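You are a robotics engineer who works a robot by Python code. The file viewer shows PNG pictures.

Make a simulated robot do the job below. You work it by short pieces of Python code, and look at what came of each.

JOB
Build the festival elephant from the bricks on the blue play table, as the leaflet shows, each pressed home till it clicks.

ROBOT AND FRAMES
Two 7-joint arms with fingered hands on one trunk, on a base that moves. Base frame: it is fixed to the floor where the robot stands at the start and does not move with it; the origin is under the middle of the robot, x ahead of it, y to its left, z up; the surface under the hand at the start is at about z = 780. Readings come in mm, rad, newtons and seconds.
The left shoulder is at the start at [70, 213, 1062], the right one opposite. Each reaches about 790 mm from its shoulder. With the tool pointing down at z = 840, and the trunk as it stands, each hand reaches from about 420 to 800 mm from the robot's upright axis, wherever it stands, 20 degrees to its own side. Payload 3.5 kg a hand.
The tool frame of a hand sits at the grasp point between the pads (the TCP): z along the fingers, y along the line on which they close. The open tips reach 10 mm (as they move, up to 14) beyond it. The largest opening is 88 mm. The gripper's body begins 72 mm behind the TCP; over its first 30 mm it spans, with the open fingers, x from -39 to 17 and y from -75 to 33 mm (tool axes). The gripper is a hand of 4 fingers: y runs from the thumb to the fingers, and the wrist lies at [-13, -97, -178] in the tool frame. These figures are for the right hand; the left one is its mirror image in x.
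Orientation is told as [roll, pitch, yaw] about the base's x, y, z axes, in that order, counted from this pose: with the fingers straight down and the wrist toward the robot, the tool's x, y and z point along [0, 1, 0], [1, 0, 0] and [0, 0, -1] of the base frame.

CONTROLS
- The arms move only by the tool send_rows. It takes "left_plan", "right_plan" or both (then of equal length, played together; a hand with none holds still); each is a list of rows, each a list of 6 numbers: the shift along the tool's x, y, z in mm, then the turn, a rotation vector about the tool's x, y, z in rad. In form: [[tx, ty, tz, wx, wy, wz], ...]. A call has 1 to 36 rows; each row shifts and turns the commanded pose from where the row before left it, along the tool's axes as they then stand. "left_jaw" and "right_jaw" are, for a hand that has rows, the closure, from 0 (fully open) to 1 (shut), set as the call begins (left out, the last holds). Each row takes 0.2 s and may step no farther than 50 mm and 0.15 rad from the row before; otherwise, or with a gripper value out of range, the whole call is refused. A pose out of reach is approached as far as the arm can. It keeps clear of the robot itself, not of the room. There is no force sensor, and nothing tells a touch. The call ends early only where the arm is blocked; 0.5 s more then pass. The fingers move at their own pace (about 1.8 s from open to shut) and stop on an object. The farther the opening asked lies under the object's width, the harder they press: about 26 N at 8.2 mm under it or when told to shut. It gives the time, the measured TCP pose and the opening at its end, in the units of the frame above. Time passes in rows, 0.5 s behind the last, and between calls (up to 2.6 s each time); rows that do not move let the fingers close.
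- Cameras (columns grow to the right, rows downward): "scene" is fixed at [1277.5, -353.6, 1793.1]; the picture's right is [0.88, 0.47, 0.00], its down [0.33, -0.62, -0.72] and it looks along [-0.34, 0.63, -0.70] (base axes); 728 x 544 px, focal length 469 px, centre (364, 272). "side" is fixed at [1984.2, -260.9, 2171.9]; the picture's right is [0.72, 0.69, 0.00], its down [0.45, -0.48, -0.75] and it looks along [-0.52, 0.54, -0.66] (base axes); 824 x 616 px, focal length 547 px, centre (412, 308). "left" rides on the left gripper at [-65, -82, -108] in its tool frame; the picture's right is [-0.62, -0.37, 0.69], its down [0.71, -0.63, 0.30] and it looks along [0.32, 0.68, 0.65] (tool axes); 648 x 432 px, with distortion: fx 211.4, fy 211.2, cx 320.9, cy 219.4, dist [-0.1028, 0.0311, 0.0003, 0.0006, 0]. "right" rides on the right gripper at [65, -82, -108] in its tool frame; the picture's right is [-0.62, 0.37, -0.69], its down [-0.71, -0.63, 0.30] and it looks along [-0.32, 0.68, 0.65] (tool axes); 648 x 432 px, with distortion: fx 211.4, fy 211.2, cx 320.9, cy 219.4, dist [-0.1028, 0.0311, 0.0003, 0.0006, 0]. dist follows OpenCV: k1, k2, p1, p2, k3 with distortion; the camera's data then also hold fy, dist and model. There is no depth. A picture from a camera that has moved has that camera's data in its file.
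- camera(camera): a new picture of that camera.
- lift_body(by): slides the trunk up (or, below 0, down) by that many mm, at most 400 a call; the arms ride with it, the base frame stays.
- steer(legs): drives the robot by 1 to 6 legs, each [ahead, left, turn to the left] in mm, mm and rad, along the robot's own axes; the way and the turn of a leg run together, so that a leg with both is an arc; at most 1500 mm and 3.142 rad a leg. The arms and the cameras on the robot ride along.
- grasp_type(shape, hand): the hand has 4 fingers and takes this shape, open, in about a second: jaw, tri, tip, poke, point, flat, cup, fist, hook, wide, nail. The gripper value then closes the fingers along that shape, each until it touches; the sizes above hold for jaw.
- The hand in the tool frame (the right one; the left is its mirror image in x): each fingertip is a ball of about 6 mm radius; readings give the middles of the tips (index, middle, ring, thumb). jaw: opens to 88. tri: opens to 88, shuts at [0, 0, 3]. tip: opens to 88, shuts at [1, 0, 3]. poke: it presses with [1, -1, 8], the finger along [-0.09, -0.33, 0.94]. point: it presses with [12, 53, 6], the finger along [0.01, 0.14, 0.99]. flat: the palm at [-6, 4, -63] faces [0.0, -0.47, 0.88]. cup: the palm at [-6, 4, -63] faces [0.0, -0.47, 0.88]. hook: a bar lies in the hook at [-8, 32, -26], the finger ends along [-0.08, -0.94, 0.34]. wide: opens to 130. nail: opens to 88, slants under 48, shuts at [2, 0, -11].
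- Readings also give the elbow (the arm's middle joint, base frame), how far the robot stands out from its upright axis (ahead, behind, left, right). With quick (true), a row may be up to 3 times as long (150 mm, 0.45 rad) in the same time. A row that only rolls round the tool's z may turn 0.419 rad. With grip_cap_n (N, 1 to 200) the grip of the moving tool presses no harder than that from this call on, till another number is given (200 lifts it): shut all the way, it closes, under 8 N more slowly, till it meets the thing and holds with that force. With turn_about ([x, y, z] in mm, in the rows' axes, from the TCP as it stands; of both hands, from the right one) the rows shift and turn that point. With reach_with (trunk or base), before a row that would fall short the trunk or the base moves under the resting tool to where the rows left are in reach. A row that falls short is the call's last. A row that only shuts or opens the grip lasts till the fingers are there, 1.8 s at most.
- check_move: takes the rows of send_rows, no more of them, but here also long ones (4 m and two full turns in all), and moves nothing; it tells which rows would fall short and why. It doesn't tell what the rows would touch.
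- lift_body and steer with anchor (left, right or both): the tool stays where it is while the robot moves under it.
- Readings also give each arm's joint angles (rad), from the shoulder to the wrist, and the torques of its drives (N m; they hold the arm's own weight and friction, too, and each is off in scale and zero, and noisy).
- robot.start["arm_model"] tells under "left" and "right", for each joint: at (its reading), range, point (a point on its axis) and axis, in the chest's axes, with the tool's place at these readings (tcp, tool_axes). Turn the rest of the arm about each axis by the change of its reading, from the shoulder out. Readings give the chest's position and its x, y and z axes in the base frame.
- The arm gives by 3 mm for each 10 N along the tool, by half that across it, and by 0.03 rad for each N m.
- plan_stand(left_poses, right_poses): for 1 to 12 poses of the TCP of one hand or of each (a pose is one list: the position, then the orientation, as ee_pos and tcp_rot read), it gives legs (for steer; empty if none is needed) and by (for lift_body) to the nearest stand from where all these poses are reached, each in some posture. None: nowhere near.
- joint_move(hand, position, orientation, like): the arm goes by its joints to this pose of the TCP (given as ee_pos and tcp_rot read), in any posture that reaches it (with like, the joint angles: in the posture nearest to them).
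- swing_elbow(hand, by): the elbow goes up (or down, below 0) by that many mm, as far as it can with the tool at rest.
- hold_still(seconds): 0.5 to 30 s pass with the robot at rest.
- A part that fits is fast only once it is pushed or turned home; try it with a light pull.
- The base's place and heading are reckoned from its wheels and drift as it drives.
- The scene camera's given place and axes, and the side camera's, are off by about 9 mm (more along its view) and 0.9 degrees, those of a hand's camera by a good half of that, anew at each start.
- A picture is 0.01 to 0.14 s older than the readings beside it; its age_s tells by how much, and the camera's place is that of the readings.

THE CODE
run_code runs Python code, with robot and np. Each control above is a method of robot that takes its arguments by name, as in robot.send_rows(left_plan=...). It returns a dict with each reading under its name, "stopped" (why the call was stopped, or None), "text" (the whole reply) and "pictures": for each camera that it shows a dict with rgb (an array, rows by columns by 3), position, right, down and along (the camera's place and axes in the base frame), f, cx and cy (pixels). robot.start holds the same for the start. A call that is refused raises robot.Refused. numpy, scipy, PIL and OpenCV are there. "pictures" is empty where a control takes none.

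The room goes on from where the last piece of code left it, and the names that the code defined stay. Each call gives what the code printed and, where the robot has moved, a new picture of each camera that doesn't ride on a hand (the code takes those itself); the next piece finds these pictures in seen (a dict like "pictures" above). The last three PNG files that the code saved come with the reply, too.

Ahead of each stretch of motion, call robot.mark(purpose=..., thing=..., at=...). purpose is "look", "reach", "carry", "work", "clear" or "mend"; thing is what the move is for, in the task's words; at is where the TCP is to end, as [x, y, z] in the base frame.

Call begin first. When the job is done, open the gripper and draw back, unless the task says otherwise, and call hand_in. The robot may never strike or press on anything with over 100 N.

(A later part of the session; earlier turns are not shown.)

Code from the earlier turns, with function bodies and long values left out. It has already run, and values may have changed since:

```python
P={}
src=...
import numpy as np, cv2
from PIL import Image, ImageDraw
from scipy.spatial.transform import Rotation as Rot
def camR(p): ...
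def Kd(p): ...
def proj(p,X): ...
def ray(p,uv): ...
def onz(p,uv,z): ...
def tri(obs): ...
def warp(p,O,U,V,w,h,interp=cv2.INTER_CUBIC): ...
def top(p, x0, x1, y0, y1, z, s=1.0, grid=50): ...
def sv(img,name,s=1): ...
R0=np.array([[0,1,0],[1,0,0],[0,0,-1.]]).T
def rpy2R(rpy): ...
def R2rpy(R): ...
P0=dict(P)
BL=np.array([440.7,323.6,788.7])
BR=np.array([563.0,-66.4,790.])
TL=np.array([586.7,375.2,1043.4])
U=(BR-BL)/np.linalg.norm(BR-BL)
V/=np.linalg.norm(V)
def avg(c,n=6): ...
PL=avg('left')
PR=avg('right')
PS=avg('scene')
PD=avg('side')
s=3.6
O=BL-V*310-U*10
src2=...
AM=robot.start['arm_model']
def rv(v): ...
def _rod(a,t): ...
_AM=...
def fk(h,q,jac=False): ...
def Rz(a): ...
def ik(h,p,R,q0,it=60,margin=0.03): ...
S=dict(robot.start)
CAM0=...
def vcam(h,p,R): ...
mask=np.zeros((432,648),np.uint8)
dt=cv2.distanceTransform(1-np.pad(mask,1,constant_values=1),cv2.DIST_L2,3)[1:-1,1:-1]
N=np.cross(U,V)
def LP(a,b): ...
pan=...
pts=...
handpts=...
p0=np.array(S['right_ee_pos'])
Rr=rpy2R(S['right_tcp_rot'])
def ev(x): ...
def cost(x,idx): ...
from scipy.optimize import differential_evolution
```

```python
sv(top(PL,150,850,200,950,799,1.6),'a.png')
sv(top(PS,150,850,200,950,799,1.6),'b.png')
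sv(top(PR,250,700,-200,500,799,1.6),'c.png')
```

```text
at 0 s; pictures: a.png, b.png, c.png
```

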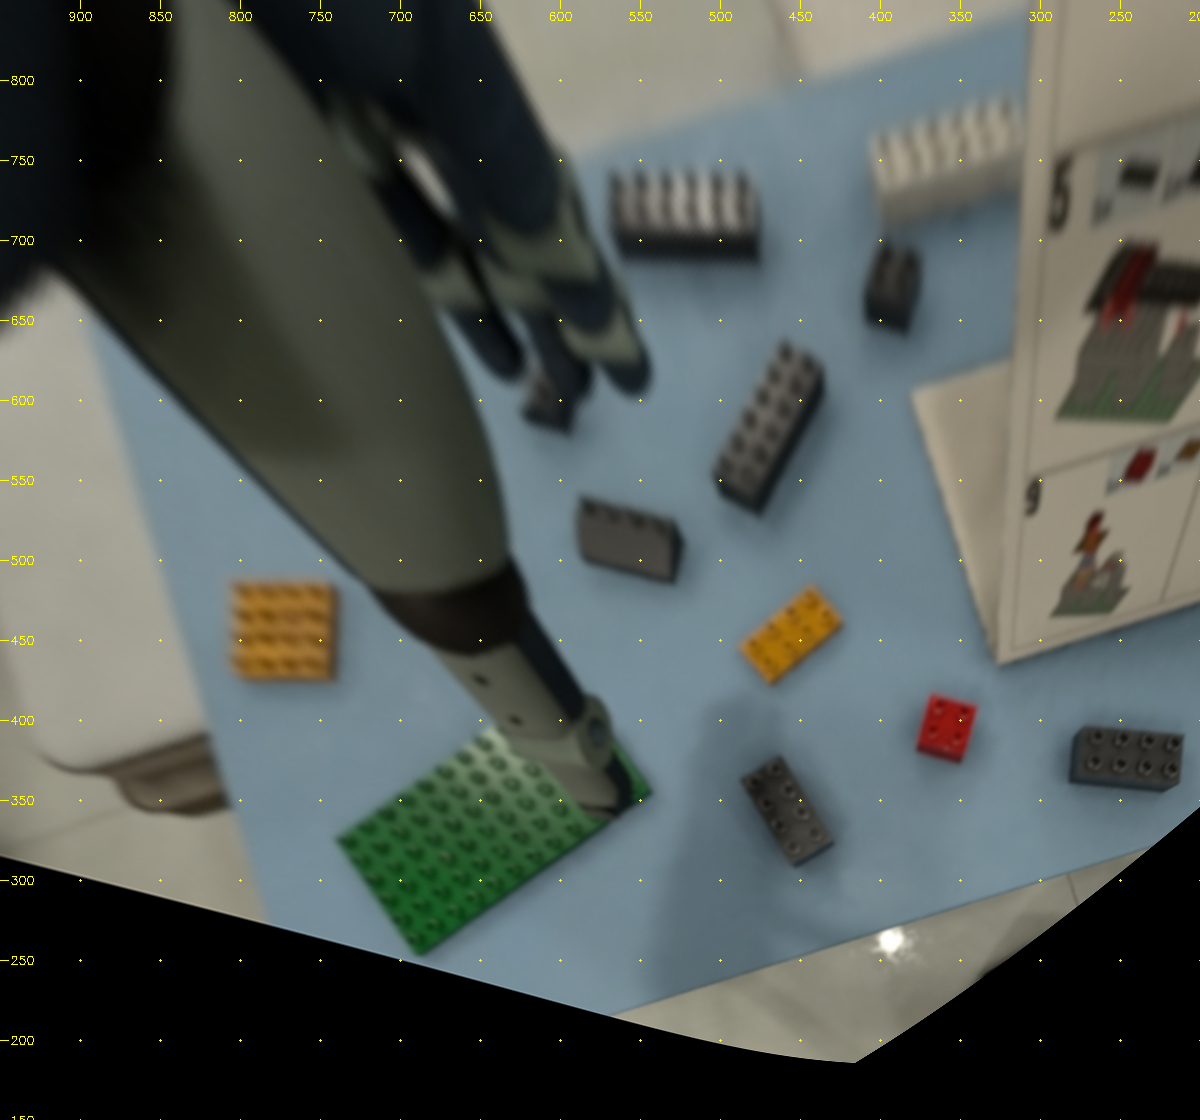

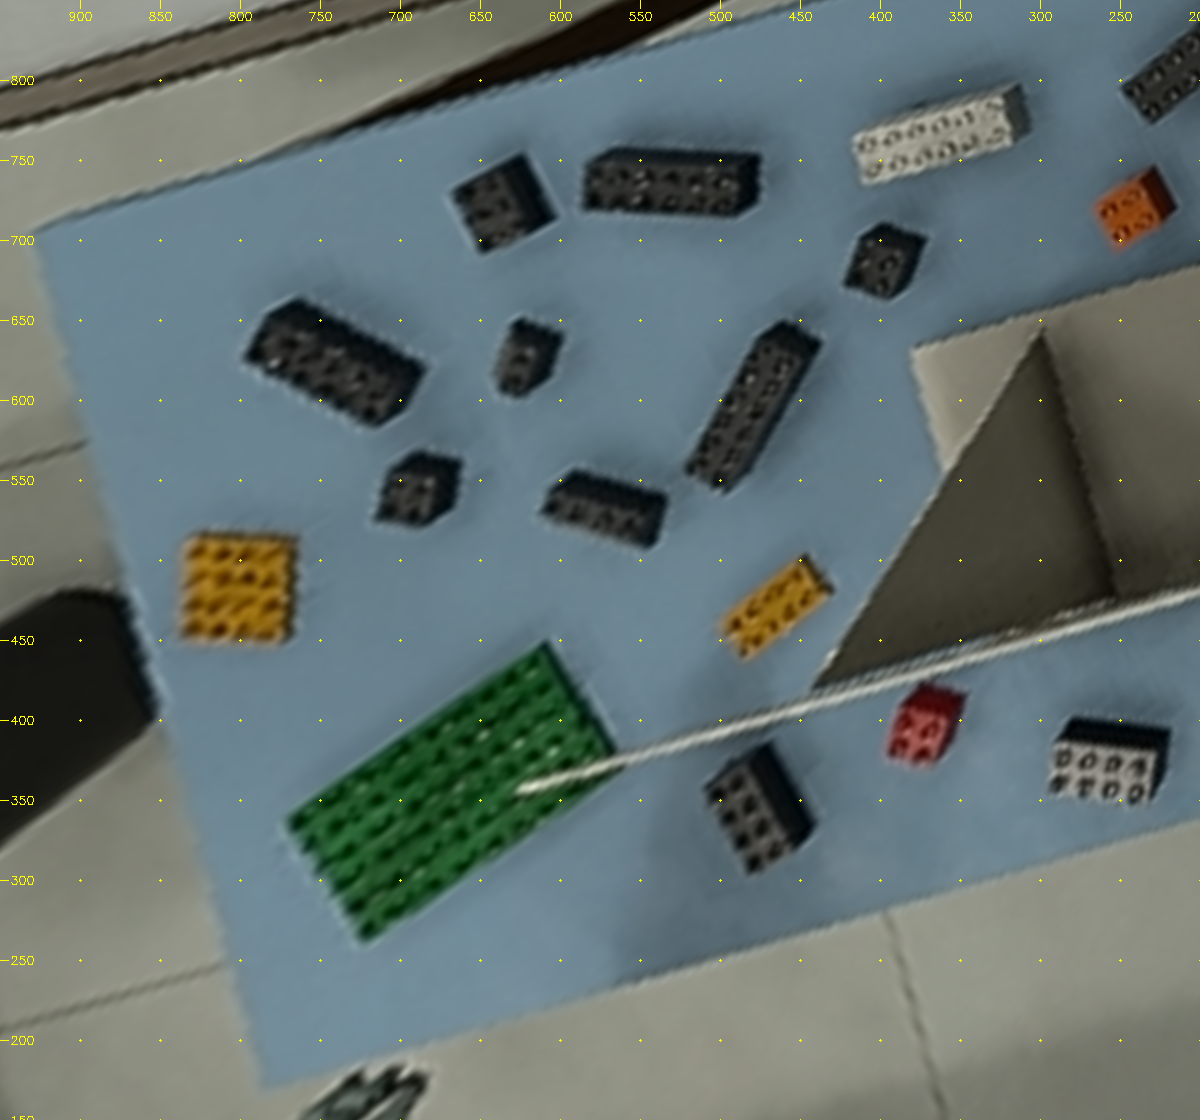

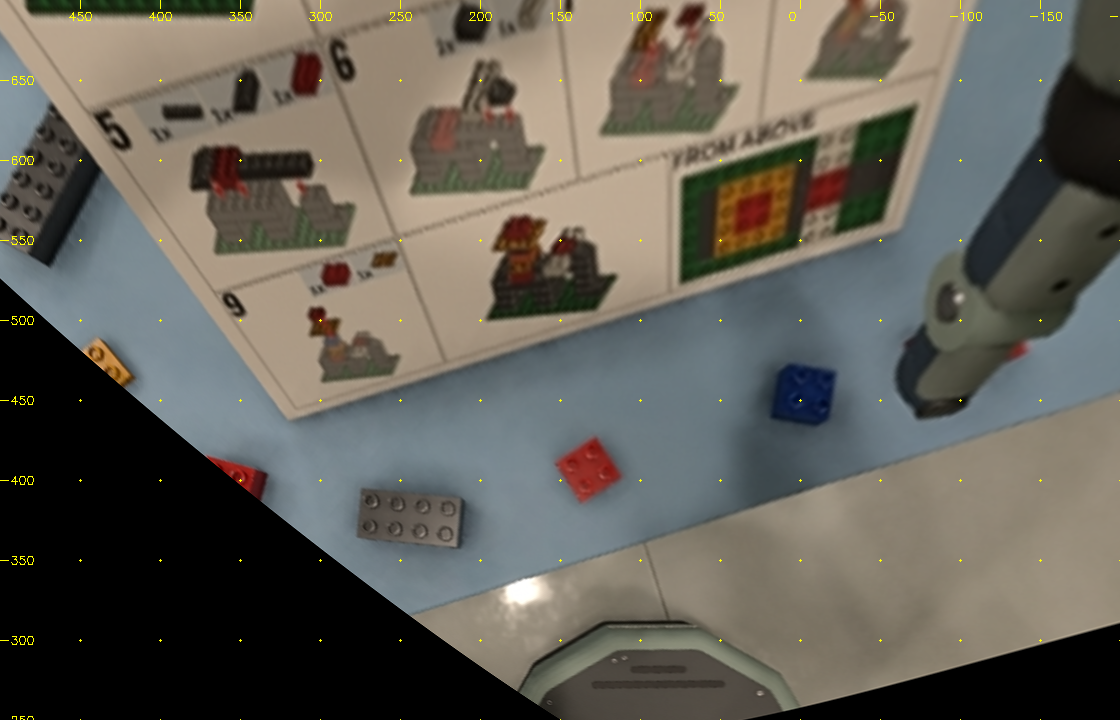

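```python
def ov(p,crop,s):
    x0,x1,y0,y1=crop
    im=cv2.resize(p['rgb'][y0:y1,x0:x1],None,fx=s,fy=s,interpolation=cv2.INTER_CUBIC)
    im=(255*(im/255.)**0.7).astype(np.uint8)
    for z in [200,400,600,780,900,1060]:
        for x,col in [(0,(255,0,0)),(100,(255,255,0)),(200,(0,255,0))]:
            uv=(proj(p,[[x,-100,z],[x,100,z]])-[x0,y0]+0.5)*s
            cv2.line(im,tuple(uv[0].astype(int)),tuple(uv[1].astype(int)),col,1)
            if x==200: cv2.putText(im,str(z),tuple(uv[1].astype(int)),0,0.5,col,1)
    return im
sv(ov(PS,(0,260,50,480),3),'a.png');sv(ov(PD,(0,260,130,450),4),'b.png')
```

```text
at 0 s; pictures: a.png, b.png
```

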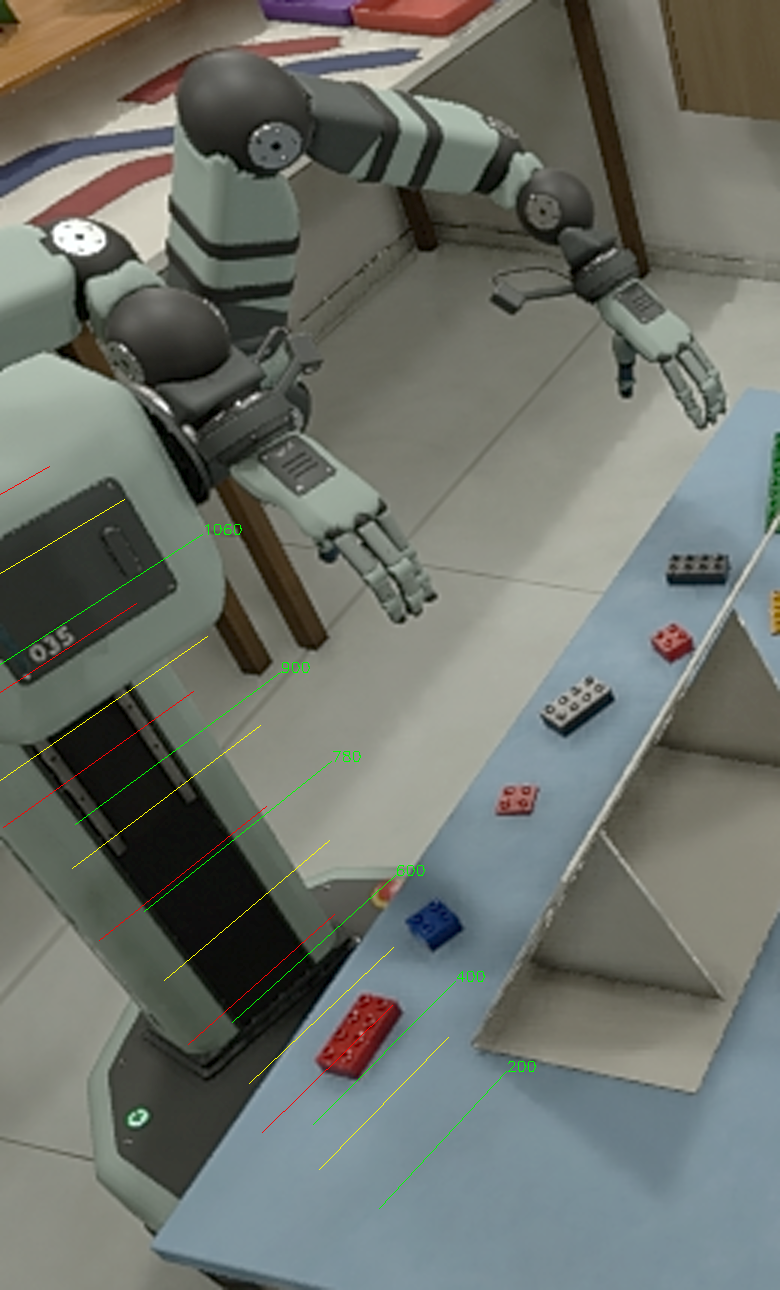

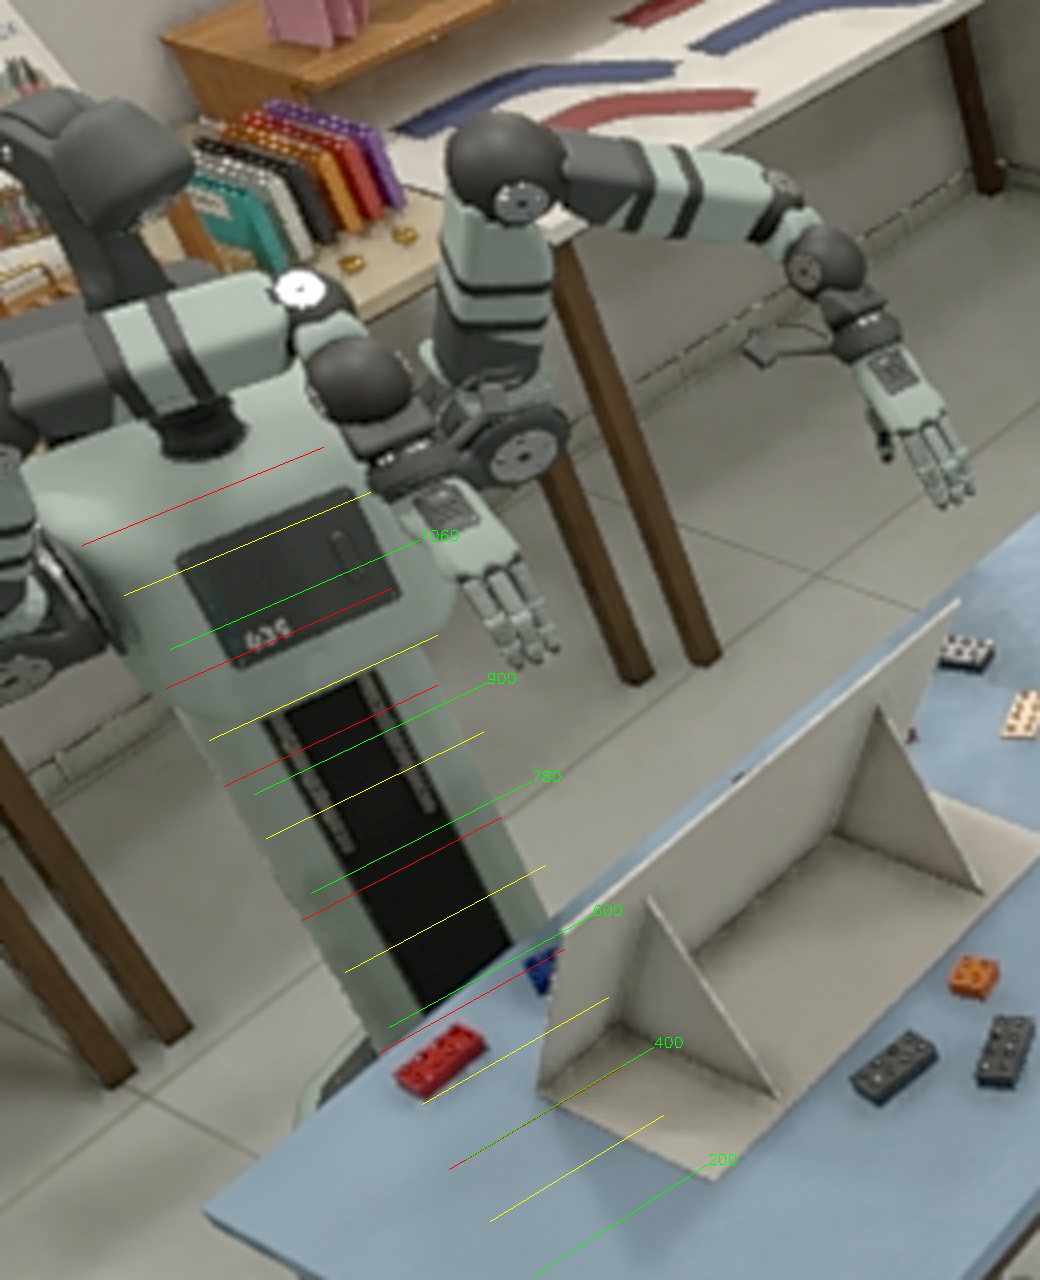

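```python
LW=np.linalg.norm(BR-BL);LH=298
def d_leaf(X):
    X=np.asarray(X,float);d=X-BL;a=d@U;b=-(d@V);n=d@N
    return np.sqrt(np.maximum(0,np.maximum(-a,a-LW))**2+np.maximum(0,np.maximum(-b,b-LH))**2+n**2)
hp=np.array([[5,50,2,8],[-9,50,3,8],[-23,50,0,8],[0,-50,1,8],[5,50,-25,12],[-23,50,-25,12],[0,-45,-30,12],[-10,20,-65,35],[-10,-30,-90,38],[-12,-60,-130,42],[-13,-97,-178,45],[65,-82,-108,22],[40,-85,-130,20]],float)
def ev(x):
    p=p0+x[:3]*100;R=rv(x[3:])@Rr;c=vcam('right',p,R);uv=proj(c,pts)
    res=np.array([np.linalg.svd(np.c_[u[1]-u[0],u[2]-u[0]])[1][1] for u in uv])
    u=uv[:,[0,3,4,5,6]];uc=np.clip(u,0,[647,431]);vis=dt[uc[...,1].astype(int),uc[...,0].astype(int)]-np.abs(u-uc).sum(-1)
    res=np.where(vis.min(1)<-100,0,np.minimum(res,2.5))
    H=hp[:,:3]@R.T+p;cl=(d_leaf(H)-hp[:,3]).min();zc=(H[:,2]-hp[:,3]).min()-800
    if (c['position']-BL)@N>-30: res=res*0
    return res,np.maximum(vis.min(1),-300),cl,zc,p,R
for idx in [[0,1,2,3,4,5,6],[1,2,4,5,6],[2,4,5],[0,3,4,8]]:
    r=differential_evolution(cost,[(-2,3),(-3,3),(-3,1)]+[(-1,1)]*3,args=(idx,),maxiter=100,popsize=12,seed=1,polish=False)
    res,vis,cl,zc,p,R=ev(r.x);q,e=ik('right',p-S['chest position'],R,S['right_joint angles']);print(idx,res.round(2),vis.round(),round(cl),round(zc),p.round(),R2rpy(R).round(2),q.round(2),round(e,1))
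```

```text
[0, 1, 2, 3, 4, 5, 6] [1.06 1.05 0.98 0.94 0.95 0.99 0.93 0.8  0.86 0.87] [  7.  13.  15.   6. 108.  36.  13.  47.  61.   0.] 35 41 [478.  30. 866.] [ 0.81  0.02 -0.16] [1.76 0.57 1.22 2.15 0.57 0.73 0.15] 0.0
[1, 2, 4, 5, 6] [1.13 1.22 1.22 0.   1.24 1.26 1.3  0.   0.   0.  ] [  47.   65.   33. -210.    4.   22.    7. -300. -241. -280.] 35 256 [ 676.   93. 1067.] [-0.34 -0.04  0.98] [ 2.12 -0.37  0.34  0.42  0.03 -0.9  -0.68] 3.0
[2, 4, 5] [0.   0.   1.11 0.   1.13 1.11 0.87 0.   0.77 0.67] [-300. -109.    4. -300.    7.   37.    0. -193.  102.    0.] 36 78 [500.  18. 905.] [ 0.32  0.25 -0.12] [ 2.06  0.26  1.25  1.73  1.06 -0.02  0.2 ] 0.0
[0, 3, 4, 8] [1.03 0.81 0.59 1.29 1.1  0.86 0.62 0.   1.03 0.69] [  30.    0.    0.    4.   74.    0.    0. -300.   56.   29.] 35 162 [539. 114. 988.] [-0.21 -0.34  0.44] [ 2.34 -0.17  1.12  1.6   0.96  0.26 -0.23] 0.0
at 0 s; pictures: none, as the robot has not moved
```

```python
src3='''
from scipy.spatial.transform import Slerp
def meas(h,r=None):
    r=r or S; return np.array(r[h+'_ee_pos'],float),rpy2R(r[h+'_tcp_rot'])
def upd(r):
    for k,v in r.items():
        if k not in('pictures','text'): S[k]=v
def path(start,wps,vmax=40.,wmax=0.13,blend=True,ramp=True):
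    """poses per row through the waypoints, corners rounded"""
    P=[start]+list(wps);ps=[];qs=[]
    for (a,Ra),(b,Rb) in zip(P[:-1],P[1:]):
        w=Rot.from_matrix(Ra.T@Rb).as_rotvec();L=max(np.linalg.norm(b-a)/vmax,np.linalg.norm(w)/wmax);n=max(2,int(np.ceil(L*20)))
        for t in np.arange(n)/n: ps.append(a+(b-a)*t);qs.append(Ra@rv(w*t))
    ps.append(P[-1][0]);qs.append(P[-1][1]);ps=np.array(ps)
    if blend and len(wps)>1:
        k=12;pad=np.r_[2*ps[0]-ps[k:0:-1],ps,2*ps[-1]-ps[-2:-k-2:-1]] if len(ps)>k+2 else None
        if pad is not None: ps=np.stack([np.convolve(pad[:,i],np.ones(2*k+1)/(2*k+1),'valid') for i in range(3)],1)
    rq=Rot.from_matrix(np.array(qs))
    ds=np.maximum(np.linalg.norm(np.diff(ps,axis=0),axis=1)/vmax,(rq[:-1].inv()*rq[1:]).magnitude()/wmax)+1e-9
    sc=np.r_[0,np.cumsum(ds)];L=sc[-1]
    n=max(1,int(np.ceil(L+(1.2 if ramp and L>0.6 else 0))))
    w=np.ones(n)
    if ramp and n>=3: w[0]=0.5;w[-1]=0.3
    t=np.cumsum(w)/w.sum()*L;t[-1]=L
    sl=Slerp(sc,rq)
    return [(np.array([np.interp(x,sc,ps[:,i]) for i in range(3)]),sl(min(x,L)).as_matrix()) for x in t]
def torows(start,poses):
    rows=[];p,R=start
    for a,Ra in poses:
        rows.append([float(x) for x in np.r_[R.T@(a-p),Rot.from_matrix(R.T@Ra).as_rotvec()]]);p,R=a,Ra
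    return rows
def report(h):
    p,R=meas(h);c,Rc=CMD[h]
    print(h,'t',S['t'],'pos',p.round(1),'rpy',np.round(S[h+'_tcp_rot'],3),'err',(p-c).round(1),(Rot.from_matrix(R@Rc.T).as_rotvec()).round(3),'w',S[h+'_width'],'stop',S['stopped'])
def play(plans,jaws={},quiet=False,**kw):
    n=max(len(v) for v in plans.values())
    plans={h:list(v)+[v[-1]]*(n-len(v)) for h,v in plans.items()}
    for i0 in range(0,n,36):
        a={}
        for h,v in plans.items():
            a[h+'_plan']=torows(CMD[h],v[i0:i0+36])
            if jaws.get(h) is not None: a[h+'_jaw']=float(jaws[h])
        r=robot.send_rows(**a,**kw);upd(r);LOG.append(r['text'])
        for h,v in plans.items(): CMD[h]=v[i0:i0+36][-1]
        if r['stopped']:
            print('STOPPED',r['stopped']);print(r['text'])
            for h in plans: report(h)
            for h in plans: CMD[h]=meas(h)
            return r
    if not quiet:
        for h in plans: report(h)
    return r
def go(h,wps,jaw=None,vmax=40.,wmax=0.13,extra=0,blend=True,ramp=True,**kw):
    ps=path(CMD[h],wps,vmax,wmax,blend,ramp);ps+= [ps[-1]]*extra
    return play({h:ps},{h:jaw},**kw)
def chk(h,wps):
    r=robot.check_move(**{h+'_plan':torows(CMD[h],path(CMD[h],wps))[:36]});print(r['text']);return r
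def snap(h,n=4,tag=''):
    ps=[robot.camera(camera=h)['pictures'][h] for _ in range(n)]
    p=dict(ps[-1]);m=np.mean([q['rgb'].astype(np.float32) for q in ps],0);p['rgb']=m.round().astype(np.uint8)
    p['S']=dict(S);p['hand']=h;p['tag']=tag;p['epoch']=EPOCH[0];SN.append(p);p['id']=len(SN)-1;return p
'''
open('/workdir/m.py','w').write(src3);exec(src3)
CMD={h:meas(h) for h in ['left','right']};LOG=[];SN=[];EPOCH=[0]
snap('left',tag='start');snap('right',tag='start')
tp=np.array([478.,30,872]);tR=rpy2R([0.78,0.02,-0.16])
ps=path(CMD['right'],[(tp,tR)])
print([round((d_leaf(hp[:,:3]@R.T+p)-hp[:,3]).min()) for p,R in ps],[round(((hp[:,:3]@R.T+p)[:,2]-hp[:,3]).min()) for p,R in ps])
r=chk('right',[(tp,tR)])
```

```text
[173, 152, 131, 110, 89, 67, 45, 38] [1071, 1037, 1002, 966, 930, 894, 858, 847]
every row is in reach
right fingertips at the last pose, as now bent (base frame): [[527.0, 25.0, 874.0], [526.0, 16.0, 864.0], [524.0, 4.0, 856.0], [428.0, 37.0, 874.0]]
at 0 s; pictures: scene, side
```

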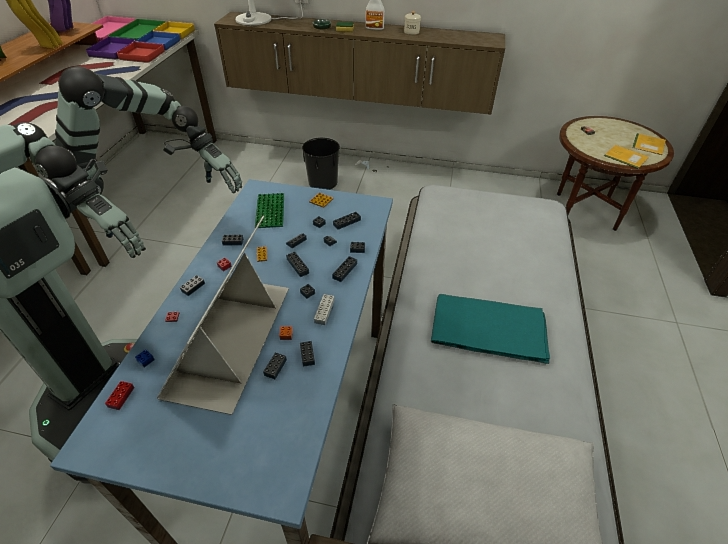

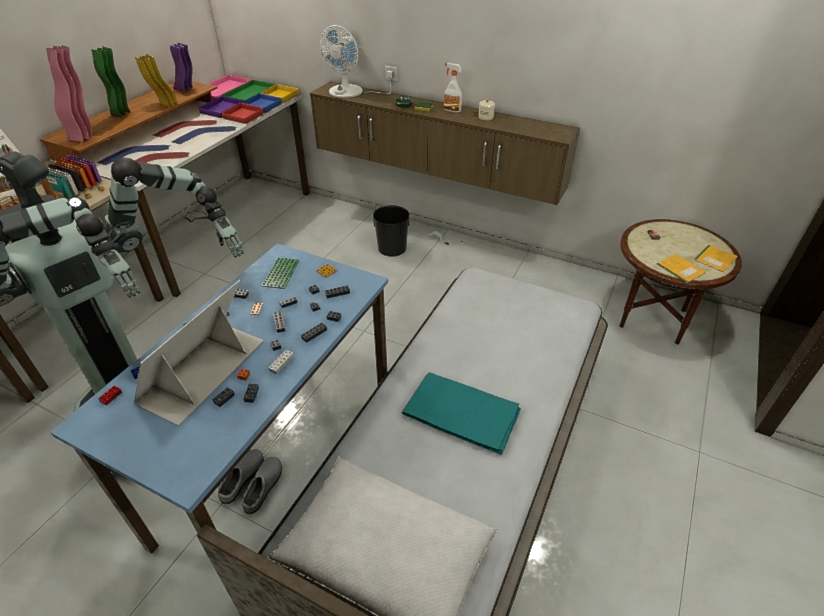

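```python
robot.mark(purpose='look',thing='leaflet',at=[float(x) for x in tp])
r=go('right',[(tp,tR)],vmax=35)
print(r['text'])
A1=snap('right',8,'leaf');A1l=snap('left',4,'leaf')
sv(A1['rgb'],'a.png',2)
sv(warp(A1,O,U/s,V/s,int(430*s),int(320*s)),'b.png')
```

```text
right t 2.9 pos [477.1  29.9 875. ] rpy [ 0.78   0.022 -0.156] err [-0.9 -0.1  3. ] [0.    0.002 0.004] w 87.5 stop None
t: 2.9
left_ee_pos: [347.6, 465.4, 1002.7]
left_tcp_rot: [-0.003, 0.001, 0.0]
left_width: 87.6
left_shape: jaw
left_fingertips: [[-4.9, 49.5, 2.3], [9.0, 50.0, 2.8], [22.8, 50.0, 0.1], [-0.7, -49.7, 1.4]]
left_joint angles: [2.779, 0.094, -1.337, 2.059, -1.051, -0.361, -0.613]
left_joint torques: [5.98, -6.57, -1.85, -4.38, -0.43, 0.37, 0.06]
left_elbow: [178.4, 270.0, 1329.7]
right_ee_pos: [477.1, 29.9, 875.0]
right_tcp_rot: [0.78, 0.022, -0.156]
right_width: 87.5
right_shape: jaw
right_fingertips: [[4.9, 49.3, 2.2], [-9.4, 49.7, 2.9], [-22.8, 49.2, 0.4], [-0.6, -50.7, 1.7]]
right_joint angles: [1.943, 0.499, 1.065, 2.176, 0.532, 0.688, 0.288]
right_joint torques: [18.29, -0.07, 3.83, 0.19, -0.63, 0.21, 0.09]
right_elbow: [328.4, -332.6, 1147.1]
right joints allow a turn about the tool's z of: [3.84, -4.014]
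trunk travel left (down, up): [-625.0, 215.0]
robot x, y, heading: [-1.0, 0.6, -0.001]
stands out: [537.0, 265.0, 529.0, 401.0]
chest position: [1.8, 0.8, 1061.6]
chest axes: [[1.0, 0.0, -0.0026], [0.0, 1.0, -0.0008], [0.0026, 0.0008, 1.0]]
at 3 s; pictures: scene, side, a.png, b.png
```

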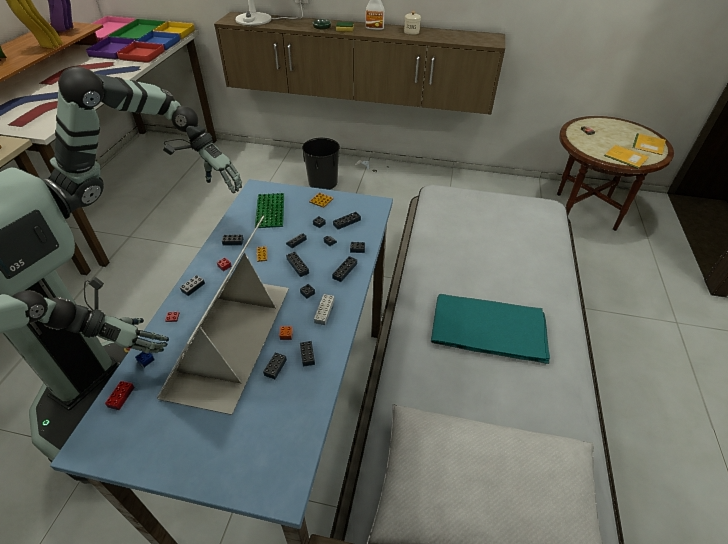

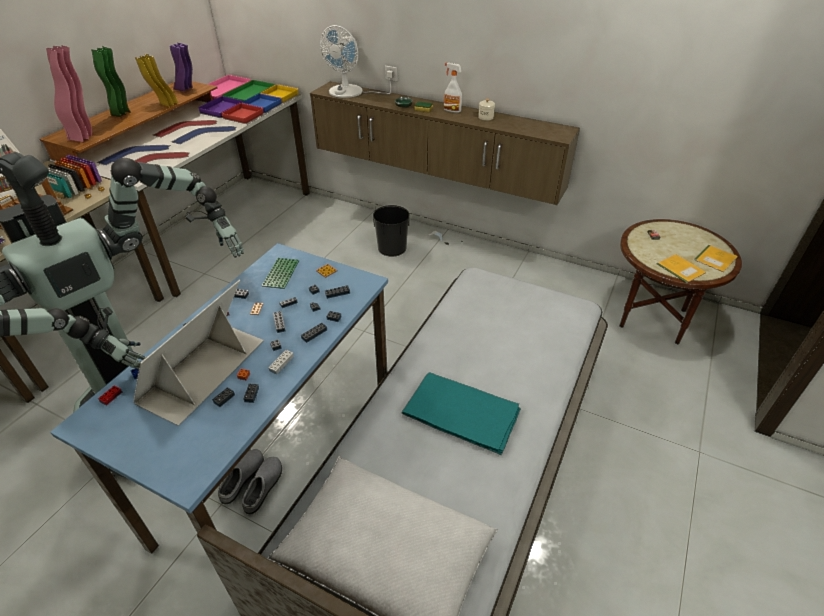

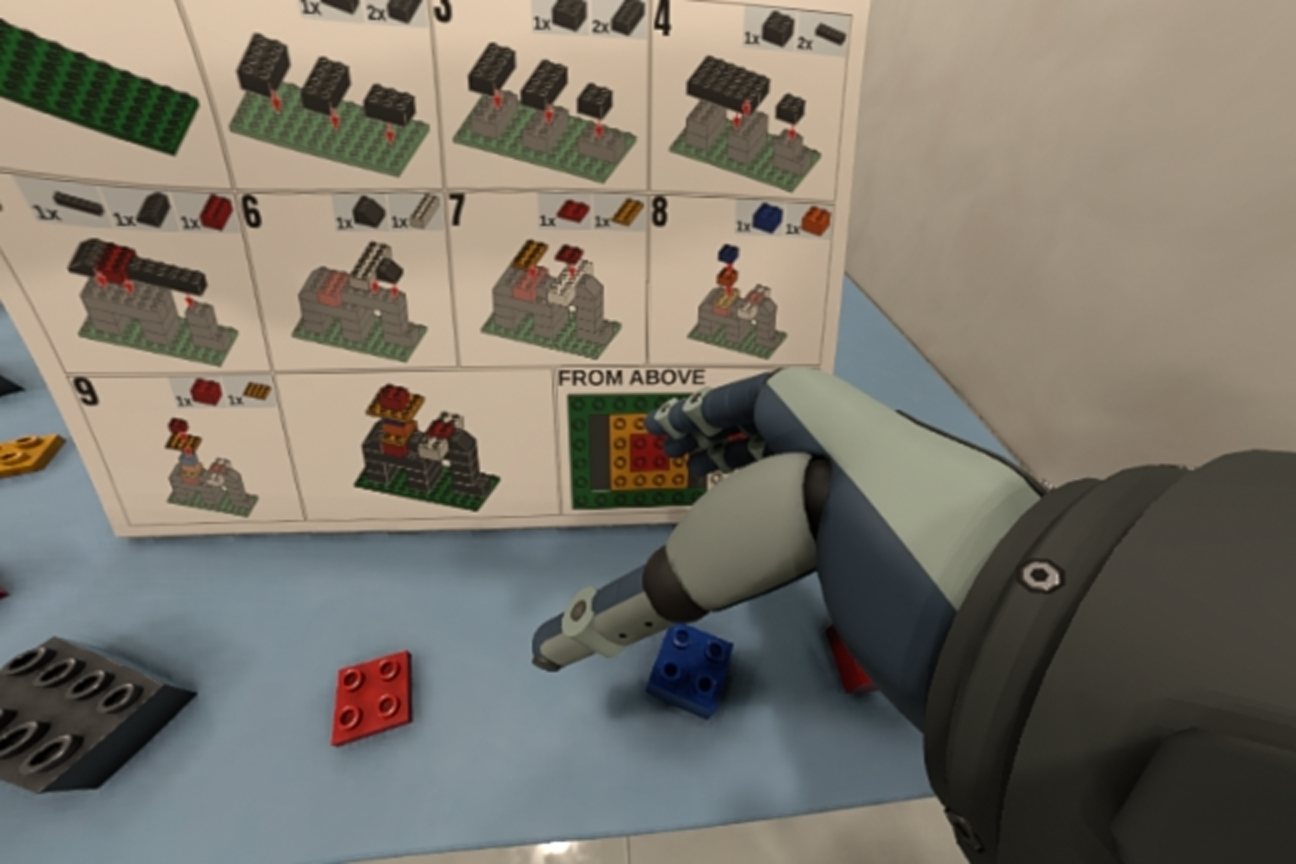

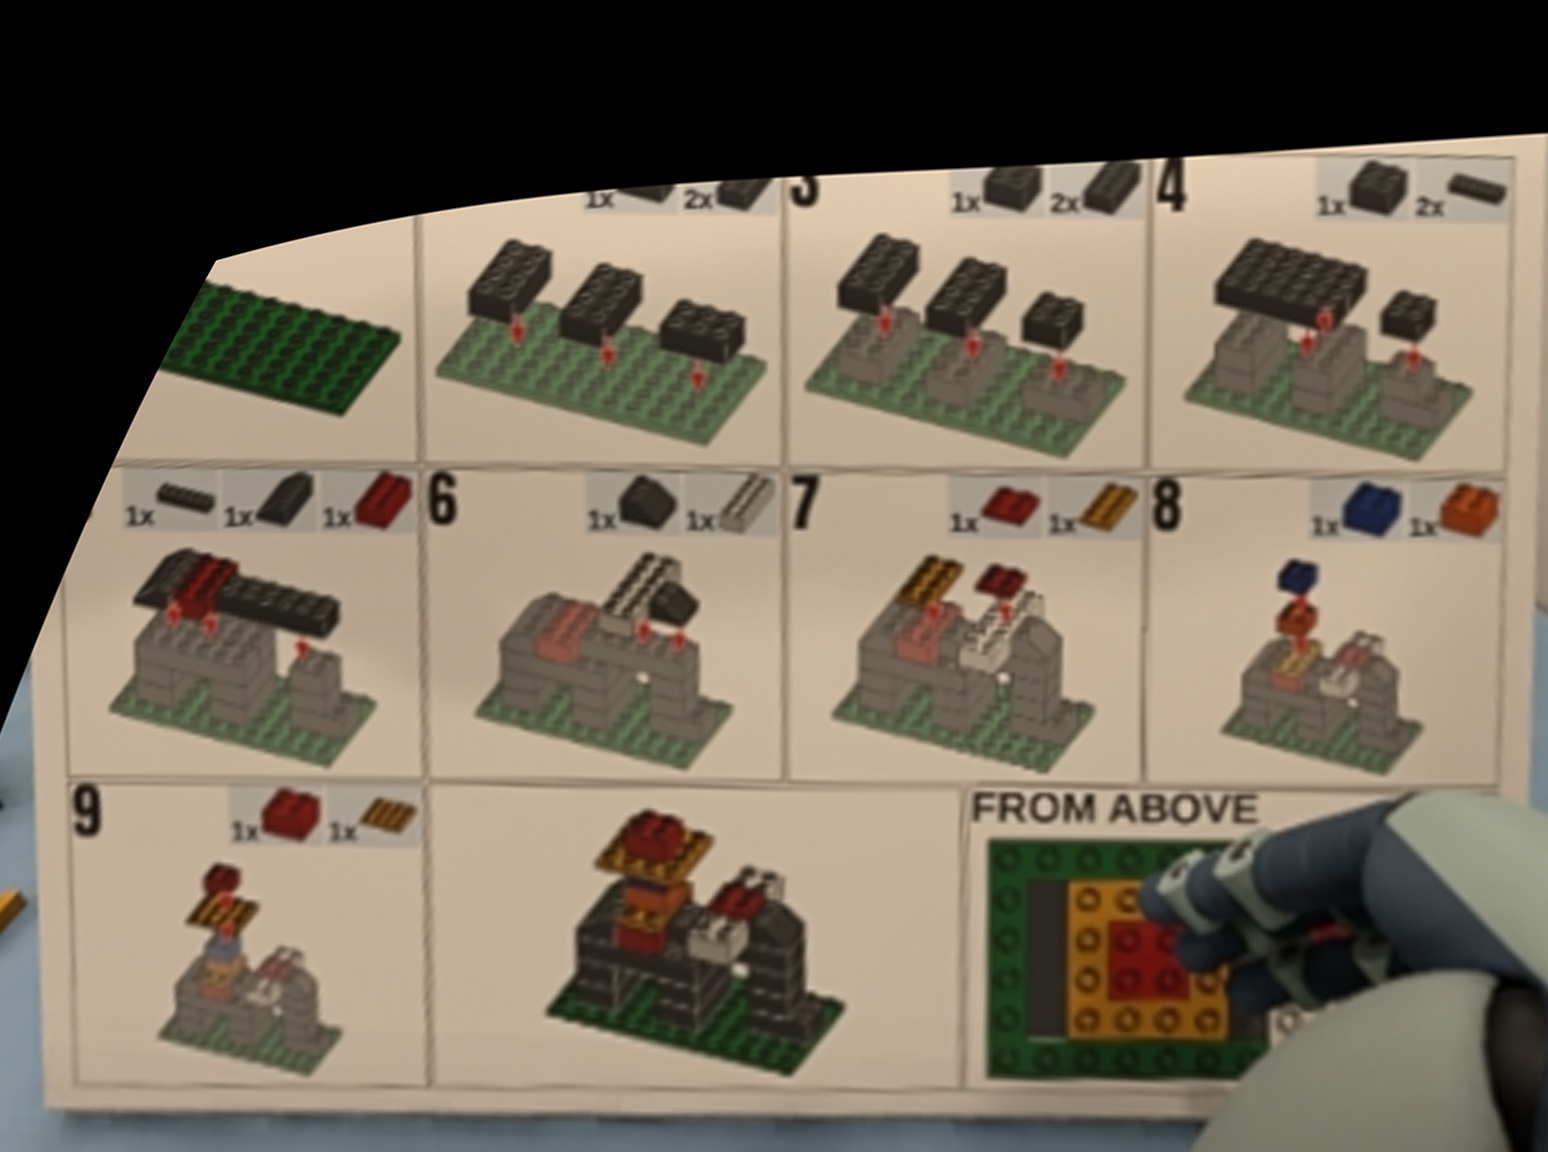

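```python
def panel(p,a0,a1,b0,b1,k=2.2,g=0.7):
    im=warp(p,LP(a0,b0),U/s/k,V/s/k,int((a1-a0)*k),int((b1-b0)*k),cv2.INTER_LANCZOS4).astype(np.float32)
    im=im+1.0*(im-cv2.GaussianBlur(im,(0,0),4*k/2.2))
    return (255*(np.clip(im,0,255)/255)**g).astype(np.uint8)
sv(panel(A1,420,1520,160,470,1.7),'a.png')
sv(panel(A1,80,1120,460,790,1.8),'b.png')
sv(np.hstack([panel(A1,1180,1500,460,790,2.2),panel(A1,120,440,770,1100,2.2),panel(A1,540,860,770,1100,2.2)]),'c.png')
```

```text
at 3 s; pictures: a.png, b.png
```

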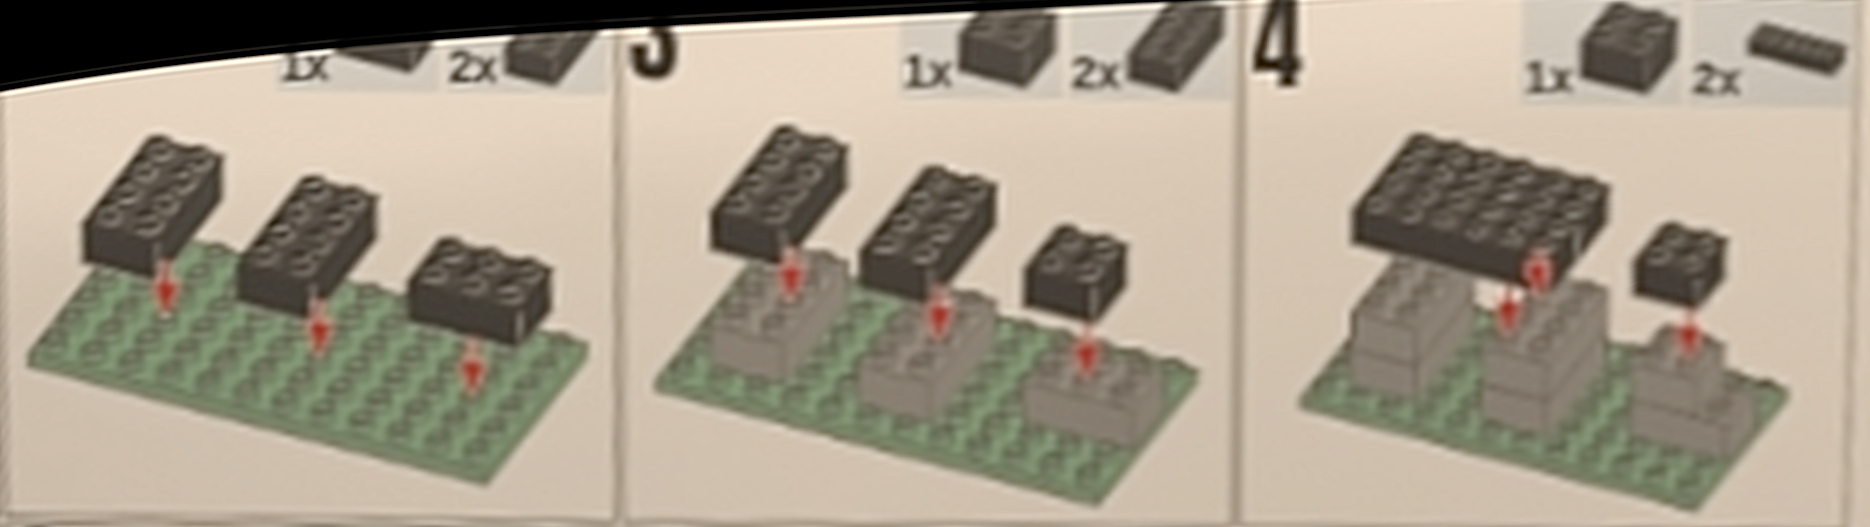

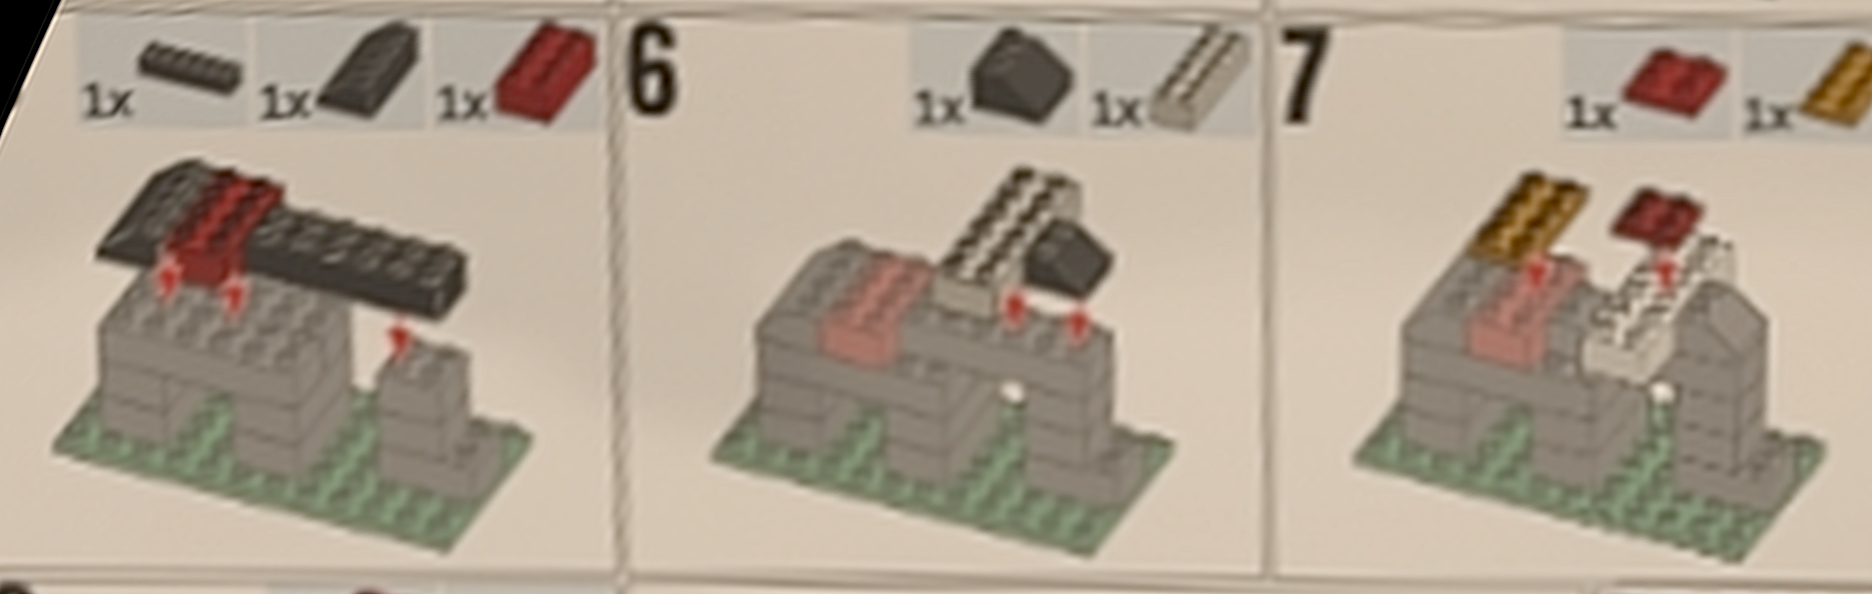

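```python
# name: (i0,i1,j0,j1,z0 (bricks over the plate top),height,kind)
PLAN={'leg1a':(1,3,1,5,0,1,''),'leg2a':(5,7,1,5,0,1,''),'trunk0':(9,12,2,4,0,1,''),
'leg1b':(1,3,1,5,1,1,''),'leg2b':(5,7,1,5,1,1,''),'trunk1':(9,11,2,4,1,1,''),
'bodyN':(1,7,1,3,2,1,''),'bodyF':(1,7,3,5,2,1,''),'trunk2':(9,11,2,4,2,1,''),
'rump':(1,3,1,5,3,1,'-'),'red24':(3,5,1,5,3,1,''),'head':(5,11,2,4,3,1,''),
'white':(7,9,0,6,4,1,''),'brow':(9,11,2,4,4,1,'+'),
'yel24':(3,5,1,5,4,.5,''),'redpl':(7,9,2,4,5,.5,''),
'orange':(3,5,2,4,4.5,1,''),'blue':(3,5,2,4,5.5,1,''),'yel44':(2,6,1,5,6.5,.5,''),'red22':(3,5,2,4,7,1,'')}
names=list(PLAN)
def ovpanel(a0,a1,b0,b1,c3,solid,lift,k=2.6):
    im=panel(A1,a0,a1,b0,b1,k).copy()
    c3=(np.array(c3,float)-[a0,b0])*k
    ei=(c3[1]-c3[0])/12;ej=(c3[2]-c3[1])/6;ez=np.array([0,-1.2*np.hypot(ei[0],ej[0])*np.cos(np.arcsin(np.hypot(ei[1],ej[1])/np.hypot(ei[0],ej[0])))])
    f=lambda i,j,z:tuple(int(round(v*16)) for v in c3[0]+ei*i+ej*j+ez*z)
    for n in solid+list(lift):
        i0,i1,j0,j1,z,h,kd=PLAN[n];z+=lift.get(n,0)
        it0,it1=(i0+1,i1) if kd=='-' else (i0,i1-1) if kd=='+' else (i0,i1)
        col=(0,255,255) if n in lift else (0,0,255)
        for a,b in [((i0,j0,z),(i1,j0,z)),((i1,j0,z),(i1,j1,z)),((i0,j0,z),(it0,j0,z+h)),((i1,j0,z),(it1,j0,z+h)),((it0,j0,z+h),(it1,j0,z+h))]:
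            cv2.line(im,f(*a),f(*b),col,1,cv2.LINE_AA,4)
    return im
ims=[ovpanel(790,1140,200,480,[(805,385),(1067,455),(1126,377)],names[:3],{n:1.6 for n in names[3:6]},2.2),
ovpanel(1160,1510,200,480,[(1185,396),(1418,458),(1473,389)],names[:6],{n:1.6 for n in names[6:9]},2.2),
ovpanel(80,430,510,790,[(109,709),(328,764),(376,701)],names[6:9],{n:1.6 for n in names[9:12]},2.2),
ovpanel(440,790,510,790,[(475,713),(686,767),(733,704)],names[9:12],{n:1.6 for n in names[12:14]},2.2)]
sv(np.vstack([np.hstack(ims[:2]),np.hstack(ims[2:])]),'a.png')
ims=[ovpanel(800,1130,500,790,[(832,714),(1046,770),(1095,706)],names[12:14],{n:1.6 for n in names[14:16]},2.2),
ovpanel(1170,1500,500,790,[(1220,727),(1387,772),(1424,721)],names[14:16],{'orange':1.6,'blue':3.2},2.2),
ovpanel(90,420,800,1090,[(158,1034),(310,1074),(344,1028)],names[16:18],{'yel44':1.6,'red22':3.2},2.2),
ovpanel(530,860,800,1090,[(545,1008),(791,1071),(846,1000)],names[12:],{},2.2)]
sv(np.vstack([np.hstack(ims[:2]),np.hstack(ims[2:])]),'b.png')
import os;print(os.cpu_count())
```

```text
2
at 3 s; pictures: a.png, b.png
```

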